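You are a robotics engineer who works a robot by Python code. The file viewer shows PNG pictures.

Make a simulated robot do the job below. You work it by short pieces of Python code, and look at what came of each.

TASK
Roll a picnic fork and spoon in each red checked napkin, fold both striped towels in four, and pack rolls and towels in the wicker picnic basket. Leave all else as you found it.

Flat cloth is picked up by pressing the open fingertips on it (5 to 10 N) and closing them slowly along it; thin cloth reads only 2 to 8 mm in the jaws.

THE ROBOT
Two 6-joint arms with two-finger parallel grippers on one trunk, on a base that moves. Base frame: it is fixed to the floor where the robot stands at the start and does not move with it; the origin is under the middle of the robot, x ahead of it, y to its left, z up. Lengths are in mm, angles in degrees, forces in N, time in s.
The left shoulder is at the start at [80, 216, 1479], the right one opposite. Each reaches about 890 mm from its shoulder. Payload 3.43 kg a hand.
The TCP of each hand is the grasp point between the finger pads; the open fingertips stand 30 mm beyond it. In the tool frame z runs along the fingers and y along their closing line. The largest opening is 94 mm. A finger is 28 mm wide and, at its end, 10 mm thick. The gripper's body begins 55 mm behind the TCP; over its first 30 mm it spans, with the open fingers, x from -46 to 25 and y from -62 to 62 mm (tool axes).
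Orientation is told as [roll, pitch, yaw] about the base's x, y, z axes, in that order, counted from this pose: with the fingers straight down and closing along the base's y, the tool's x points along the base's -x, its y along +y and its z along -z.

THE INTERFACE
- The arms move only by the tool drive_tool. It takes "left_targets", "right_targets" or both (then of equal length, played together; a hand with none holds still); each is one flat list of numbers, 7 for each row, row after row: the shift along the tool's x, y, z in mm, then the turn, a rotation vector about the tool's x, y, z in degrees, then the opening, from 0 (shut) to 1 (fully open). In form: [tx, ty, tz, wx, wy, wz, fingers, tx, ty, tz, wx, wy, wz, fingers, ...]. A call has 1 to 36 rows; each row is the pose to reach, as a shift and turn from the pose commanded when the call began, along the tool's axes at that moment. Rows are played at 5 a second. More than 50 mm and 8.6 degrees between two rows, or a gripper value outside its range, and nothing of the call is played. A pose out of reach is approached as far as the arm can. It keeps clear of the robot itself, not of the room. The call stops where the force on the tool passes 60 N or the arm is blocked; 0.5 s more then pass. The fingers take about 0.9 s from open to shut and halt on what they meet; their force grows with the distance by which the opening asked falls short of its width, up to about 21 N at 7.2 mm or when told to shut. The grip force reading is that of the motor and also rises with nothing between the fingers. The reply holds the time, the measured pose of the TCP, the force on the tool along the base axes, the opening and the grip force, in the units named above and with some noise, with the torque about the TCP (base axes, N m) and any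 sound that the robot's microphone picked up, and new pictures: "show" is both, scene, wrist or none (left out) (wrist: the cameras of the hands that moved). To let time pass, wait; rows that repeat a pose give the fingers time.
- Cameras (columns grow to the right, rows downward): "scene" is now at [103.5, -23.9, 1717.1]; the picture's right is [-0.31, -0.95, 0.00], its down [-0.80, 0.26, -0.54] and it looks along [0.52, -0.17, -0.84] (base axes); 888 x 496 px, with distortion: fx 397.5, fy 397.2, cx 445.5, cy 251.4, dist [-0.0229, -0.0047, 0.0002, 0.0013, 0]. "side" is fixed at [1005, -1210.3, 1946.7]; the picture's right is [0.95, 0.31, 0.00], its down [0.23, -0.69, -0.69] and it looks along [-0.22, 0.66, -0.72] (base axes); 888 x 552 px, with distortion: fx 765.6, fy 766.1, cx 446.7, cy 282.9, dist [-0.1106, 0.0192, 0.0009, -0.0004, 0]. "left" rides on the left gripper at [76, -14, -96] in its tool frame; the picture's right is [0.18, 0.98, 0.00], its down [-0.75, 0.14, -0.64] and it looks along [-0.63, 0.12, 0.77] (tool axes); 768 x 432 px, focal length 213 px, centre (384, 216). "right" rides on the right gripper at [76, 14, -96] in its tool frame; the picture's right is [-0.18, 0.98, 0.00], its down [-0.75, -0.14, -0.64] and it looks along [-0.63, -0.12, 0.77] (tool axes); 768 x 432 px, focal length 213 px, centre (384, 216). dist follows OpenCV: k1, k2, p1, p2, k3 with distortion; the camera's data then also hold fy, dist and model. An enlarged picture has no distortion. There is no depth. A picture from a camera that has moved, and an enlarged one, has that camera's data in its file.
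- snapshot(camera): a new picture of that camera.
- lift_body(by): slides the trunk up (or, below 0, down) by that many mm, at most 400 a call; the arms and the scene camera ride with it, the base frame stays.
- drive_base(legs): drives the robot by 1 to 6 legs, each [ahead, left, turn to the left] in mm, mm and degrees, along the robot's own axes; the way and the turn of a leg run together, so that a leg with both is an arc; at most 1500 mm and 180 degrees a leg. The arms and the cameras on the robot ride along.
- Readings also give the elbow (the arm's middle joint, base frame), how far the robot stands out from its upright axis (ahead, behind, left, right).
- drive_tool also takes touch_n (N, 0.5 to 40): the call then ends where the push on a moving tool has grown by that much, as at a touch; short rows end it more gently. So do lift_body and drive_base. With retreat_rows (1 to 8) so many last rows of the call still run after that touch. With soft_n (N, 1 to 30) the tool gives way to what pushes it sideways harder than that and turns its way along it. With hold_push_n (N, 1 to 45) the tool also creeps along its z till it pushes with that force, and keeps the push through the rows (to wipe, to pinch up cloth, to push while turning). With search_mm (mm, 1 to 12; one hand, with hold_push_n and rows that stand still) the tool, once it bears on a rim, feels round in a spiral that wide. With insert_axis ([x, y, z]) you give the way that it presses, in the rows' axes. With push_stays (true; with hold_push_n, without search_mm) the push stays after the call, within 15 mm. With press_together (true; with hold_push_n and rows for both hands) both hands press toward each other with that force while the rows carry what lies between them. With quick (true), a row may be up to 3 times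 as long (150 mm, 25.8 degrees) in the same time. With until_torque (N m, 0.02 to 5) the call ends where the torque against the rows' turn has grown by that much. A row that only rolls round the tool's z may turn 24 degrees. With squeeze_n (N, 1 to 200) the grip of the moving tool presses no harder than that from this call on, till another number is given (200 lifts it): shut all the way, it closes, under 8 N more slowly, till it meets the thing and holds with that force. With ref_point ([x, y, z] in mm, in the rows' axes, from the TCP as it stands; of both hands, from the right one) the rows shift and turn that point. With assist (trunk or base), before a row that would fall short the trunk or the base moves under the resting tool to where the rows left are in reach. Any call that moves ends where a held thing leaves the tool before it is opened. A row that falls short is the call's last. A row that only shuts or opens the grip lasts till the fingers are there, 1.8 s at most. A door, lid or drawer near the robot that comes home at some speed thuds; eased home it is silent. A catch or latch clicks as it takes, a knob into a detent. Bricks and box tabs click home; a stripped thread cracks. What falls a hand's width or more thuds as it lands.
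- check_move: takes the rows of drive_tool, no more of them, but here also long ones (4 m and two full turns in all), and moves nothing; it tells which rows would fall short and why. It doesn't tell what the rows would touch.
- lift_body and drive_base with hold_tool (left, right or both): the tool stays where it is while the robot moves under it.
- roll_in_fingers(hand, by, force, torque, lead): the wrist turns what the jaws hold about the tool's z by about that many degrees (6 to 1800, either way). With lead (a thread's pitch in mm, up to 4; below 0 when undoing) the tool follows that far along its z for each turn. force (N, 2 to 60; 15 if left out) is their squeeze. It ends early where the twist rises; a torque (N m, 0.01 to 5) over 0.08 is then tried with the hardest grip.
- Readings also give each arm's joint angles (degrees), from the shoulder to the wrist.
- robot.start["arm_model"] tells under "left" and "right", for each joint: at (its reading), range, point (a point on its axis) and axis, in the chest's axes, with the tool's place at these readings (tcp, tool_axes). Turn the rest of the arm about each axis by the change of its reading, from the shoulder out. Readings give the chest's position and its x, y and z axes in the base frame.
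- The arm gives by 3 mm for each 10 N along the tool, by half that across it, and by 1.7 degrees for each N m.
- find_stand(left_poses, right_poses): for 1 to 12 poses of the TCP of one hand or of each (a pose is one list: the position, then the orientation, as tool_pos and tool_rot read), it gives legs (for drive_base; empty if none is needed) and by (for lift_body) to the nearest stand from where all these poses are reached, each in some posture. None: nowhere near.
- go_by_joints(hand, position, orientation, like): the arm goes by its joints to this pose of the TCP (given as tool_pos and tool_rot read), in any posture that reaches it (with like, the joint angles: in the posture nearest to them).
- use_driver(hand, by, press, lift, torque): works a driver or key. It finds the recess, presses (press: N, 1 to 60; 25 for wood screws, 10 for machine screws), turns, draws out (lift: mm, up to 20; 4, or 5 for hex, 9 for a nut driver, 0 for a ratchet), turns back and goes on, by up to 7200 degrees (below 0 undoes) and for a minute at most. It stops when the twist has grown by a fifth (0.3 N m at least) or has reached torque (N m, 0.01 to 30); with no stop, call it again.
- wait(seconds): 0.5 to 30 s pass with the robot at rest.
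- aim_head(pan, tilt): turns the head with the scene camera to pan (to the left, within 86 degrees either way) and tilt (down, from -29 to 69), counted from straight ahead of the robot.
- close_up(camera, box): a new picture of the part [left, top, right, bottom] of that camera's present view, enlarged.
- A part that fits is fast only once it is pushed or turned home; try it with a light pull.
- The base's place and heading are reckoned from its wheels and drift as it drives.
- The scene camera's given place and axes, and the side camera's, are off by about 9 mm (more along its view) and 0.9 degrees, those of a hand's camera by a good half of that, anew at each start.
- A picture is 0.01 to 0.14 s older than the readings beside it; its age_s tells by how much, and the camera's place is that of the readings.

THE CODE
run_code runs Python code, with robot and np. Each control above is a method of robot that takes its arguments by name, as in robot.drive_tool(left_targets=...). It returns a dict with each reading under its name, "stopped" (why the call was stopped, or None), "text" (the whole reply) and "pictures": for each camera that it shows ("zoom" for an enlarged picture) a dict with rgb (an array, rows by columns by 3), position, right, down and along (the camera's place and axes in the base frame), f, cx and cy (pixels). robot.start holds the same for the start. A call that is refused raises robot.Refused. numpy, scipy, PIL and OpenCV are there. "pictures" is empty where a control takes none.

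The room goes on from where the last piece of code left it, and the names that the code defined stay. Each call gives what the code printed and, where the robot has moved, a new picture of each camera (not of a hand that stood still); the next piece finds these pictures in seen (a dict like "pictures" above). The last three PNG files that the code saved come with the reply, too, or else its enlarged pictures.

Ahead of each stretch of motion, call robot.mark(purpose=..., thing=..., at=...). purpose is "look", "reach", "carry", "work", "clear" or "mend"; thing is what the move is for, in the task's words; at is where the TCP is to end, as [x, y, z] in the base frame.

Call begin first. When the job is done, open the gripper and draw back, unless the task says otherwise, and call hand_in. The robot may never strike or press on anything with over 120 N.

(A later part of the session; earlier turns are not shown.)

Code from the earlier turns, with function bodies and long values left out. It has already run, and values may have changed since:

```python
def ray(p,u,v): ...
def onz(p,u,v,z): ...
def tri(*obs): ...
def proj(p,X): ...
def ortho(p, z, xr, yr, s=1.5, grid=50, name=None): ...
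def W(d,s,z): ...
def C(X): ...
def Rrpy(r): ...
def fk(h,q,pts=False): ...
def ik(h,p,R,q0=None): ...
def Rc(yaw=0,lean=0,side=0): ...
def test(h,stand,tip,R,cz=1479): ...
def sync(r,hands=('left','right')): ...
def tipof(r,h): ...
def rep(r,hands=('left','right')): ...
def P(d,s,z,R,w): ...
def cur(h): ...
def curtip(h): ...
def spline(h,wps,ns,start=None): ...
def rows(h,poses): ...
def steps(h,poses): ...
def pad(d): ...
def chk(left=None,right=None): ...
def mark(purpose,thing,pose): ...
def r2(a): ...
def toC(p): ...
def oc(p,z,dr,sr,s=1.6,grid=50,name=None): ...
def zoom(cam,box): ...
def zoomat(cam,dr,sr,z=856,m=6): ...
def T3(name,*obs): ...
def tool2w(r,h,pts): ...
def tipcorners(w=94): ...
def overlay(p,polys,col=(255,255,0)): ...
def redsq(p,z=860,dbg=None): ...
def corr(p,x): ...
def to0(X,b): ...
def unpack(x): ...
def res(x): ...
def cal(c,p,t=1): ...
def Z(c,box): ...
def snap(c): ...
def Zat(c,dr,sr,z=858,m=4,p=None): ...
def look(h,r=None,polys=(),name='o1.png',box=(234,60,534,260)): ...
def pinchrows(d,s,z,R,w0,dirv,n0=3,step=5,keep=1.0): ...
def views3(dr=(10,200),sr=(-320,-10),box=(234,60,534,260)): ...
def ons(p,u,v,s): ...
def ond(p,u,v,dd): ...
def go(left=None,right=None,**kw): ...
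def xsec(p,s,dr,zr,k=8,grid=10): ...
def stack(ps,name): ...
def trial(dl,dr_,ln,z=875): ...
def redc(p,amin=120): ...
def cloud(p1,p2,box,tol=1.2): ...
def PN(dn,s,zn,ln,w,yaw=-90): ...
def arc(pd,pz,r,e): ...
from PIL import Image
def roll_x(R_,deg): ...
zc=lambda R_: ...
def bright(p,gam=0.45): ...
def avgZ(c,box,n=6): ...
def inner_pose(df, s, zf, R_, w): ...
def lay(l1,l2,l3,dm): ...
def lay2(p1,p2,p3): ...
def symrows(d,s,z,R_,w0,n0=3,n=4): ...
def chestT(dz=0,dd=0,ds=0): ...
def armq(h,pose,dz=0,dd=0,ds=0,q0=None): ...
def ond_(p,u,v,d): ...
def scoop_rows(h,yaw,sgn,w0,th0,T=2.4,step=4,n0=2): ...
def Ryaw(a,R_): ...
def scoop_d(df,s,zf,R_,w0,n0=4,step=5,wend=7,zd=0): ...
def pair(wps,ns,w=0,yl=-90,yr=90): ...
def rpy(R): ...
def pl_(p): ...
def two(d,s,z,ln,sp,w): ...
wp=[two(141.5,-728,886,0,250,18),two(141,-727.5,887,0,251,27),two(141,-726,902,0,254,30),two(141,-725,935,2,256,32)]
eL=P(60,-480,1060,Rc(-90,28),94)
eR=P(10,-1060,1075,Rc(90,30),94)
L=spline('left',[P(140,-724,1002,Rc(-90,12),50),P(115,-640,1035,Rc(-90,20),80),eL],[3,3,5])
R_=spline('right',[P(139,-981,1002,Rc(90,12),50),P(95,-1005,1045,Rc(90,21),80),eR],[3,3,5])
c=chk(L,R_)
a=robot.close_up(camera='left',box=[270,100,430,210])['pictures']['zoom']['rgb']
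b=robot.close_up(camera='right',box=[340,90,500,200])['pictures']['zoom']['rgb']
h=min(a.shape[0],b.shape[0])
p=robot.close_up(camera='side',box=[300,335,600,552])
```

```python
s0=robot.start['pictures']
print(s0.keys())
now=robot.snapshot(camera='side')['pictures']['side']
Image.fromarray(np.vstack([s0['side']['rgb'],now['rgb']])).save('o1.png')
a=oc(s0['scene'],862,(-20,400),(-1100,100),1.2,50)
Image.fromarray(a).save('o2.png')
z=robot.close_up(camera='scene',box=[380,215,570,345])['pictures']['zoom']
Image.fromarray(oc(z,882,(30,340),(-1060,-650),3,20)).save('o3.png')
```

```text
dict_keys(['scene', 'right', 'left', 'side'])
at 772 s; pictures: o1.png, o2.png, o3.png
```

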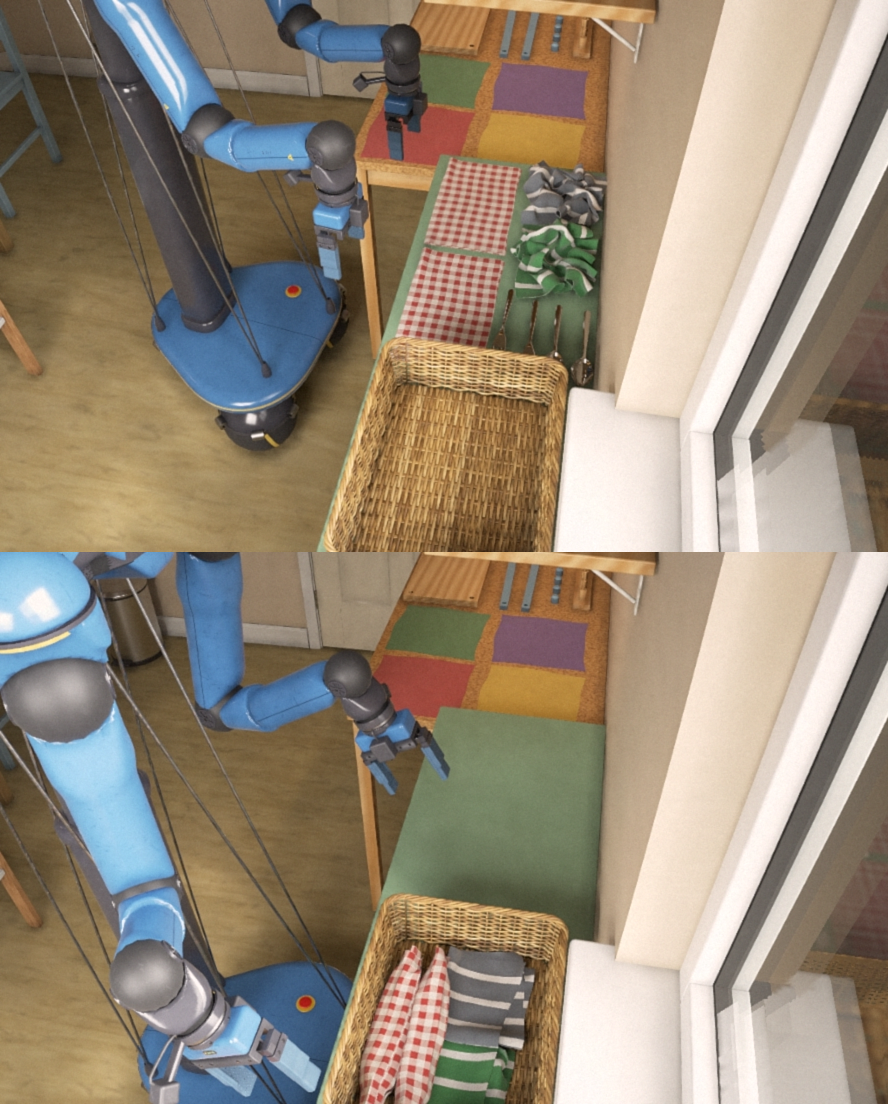

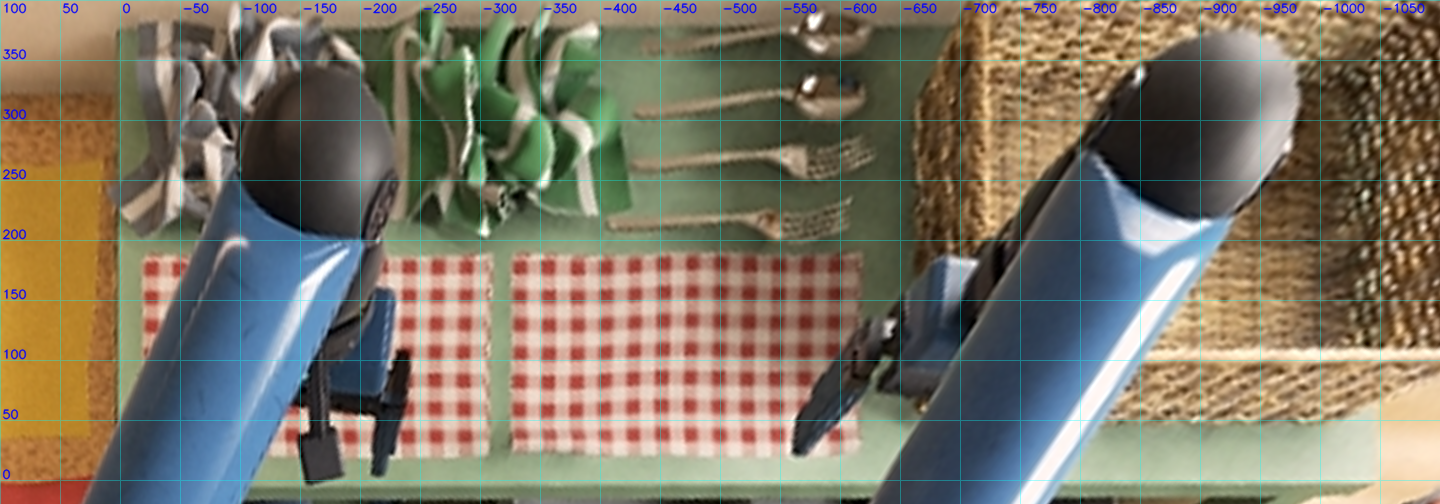

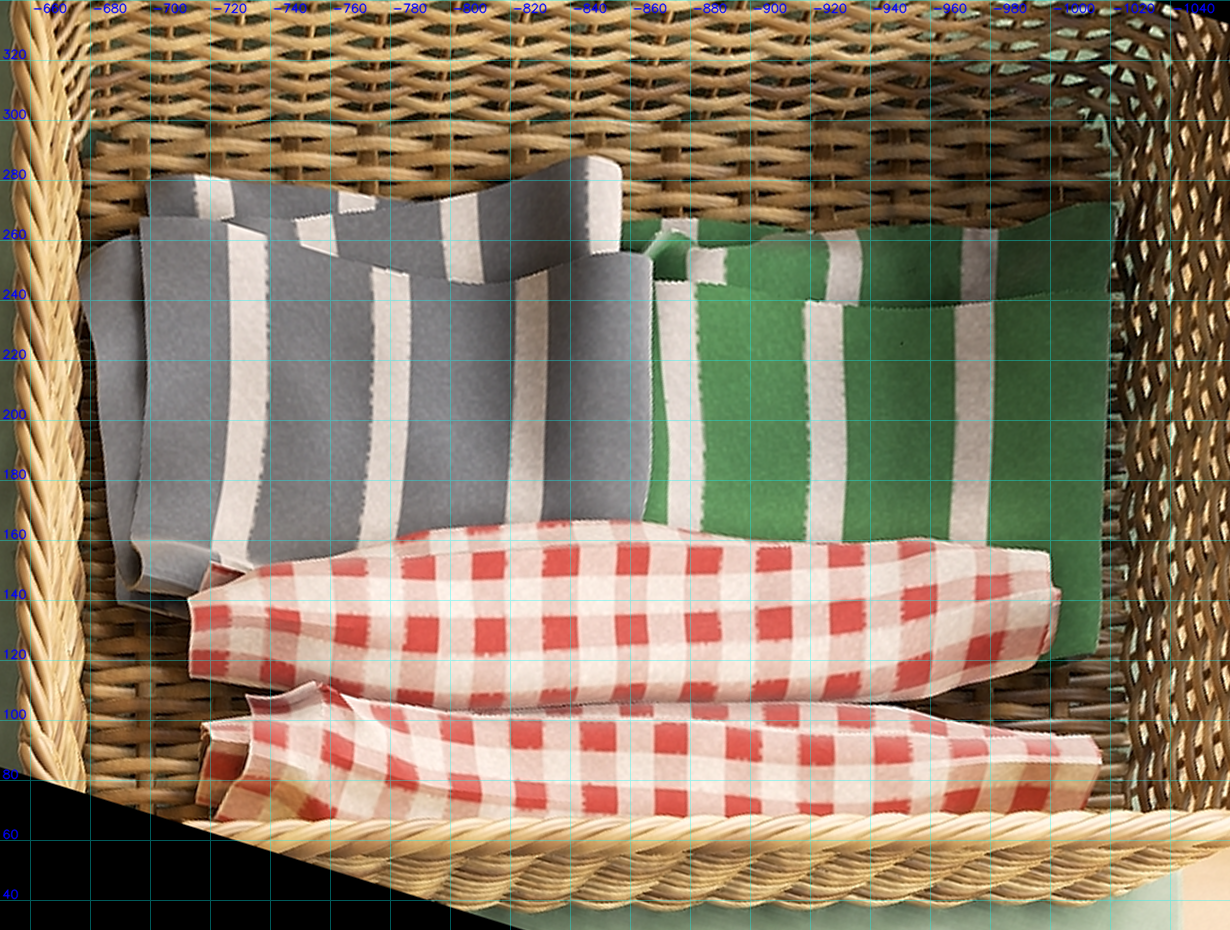

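```python
r=robot.wait(seconds=3)
z2=robot.close_up(camera='scene',box=[380,215,570,345])['pictures']['zoom']
Image.fromarray(z2['rgb']).save('o1.png')
print(np.abs(z2['rgb'].astype(float)-z['rgb']).mean(), r['left_width'], r['right_width'])
```

```text
4.6502315568580626 94.0 93.9
at 775 s; pictures: scene, side, o1.png
```

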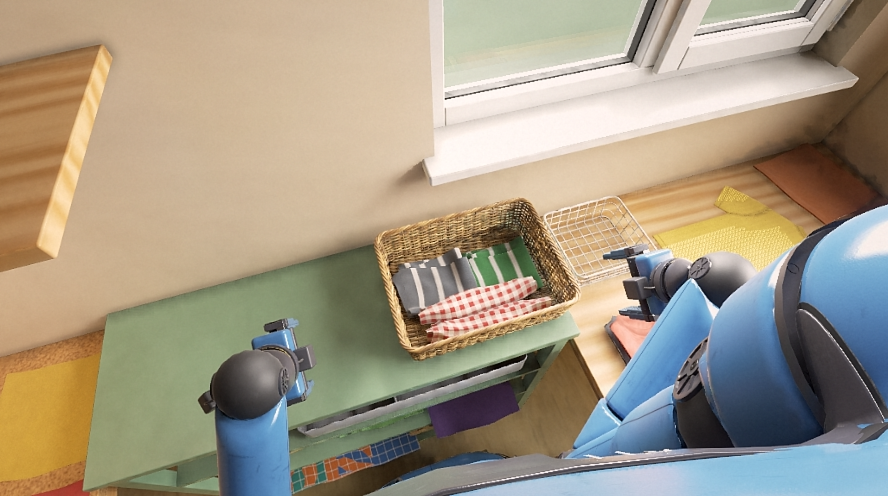

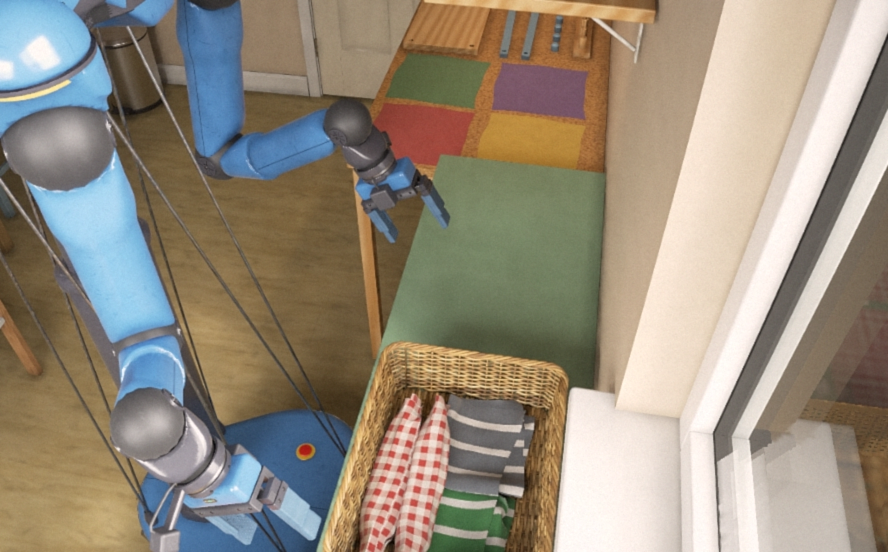

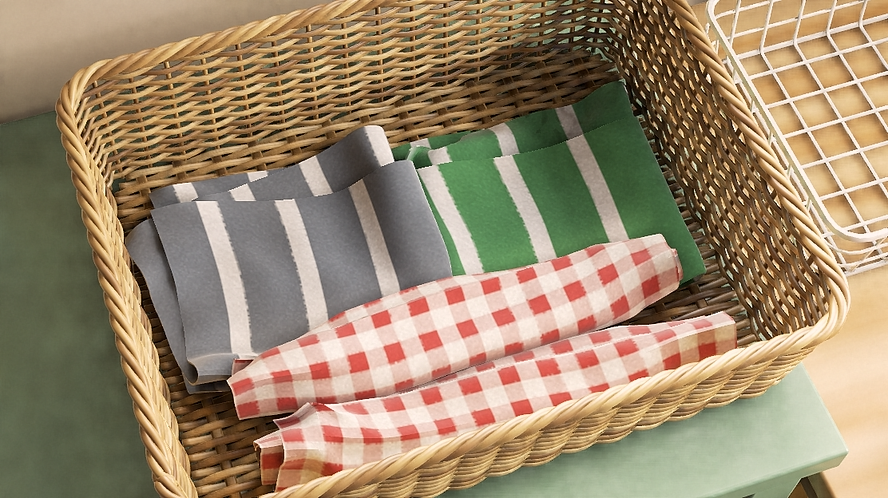

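Request:
hand_in()

```text
Handed in.
```

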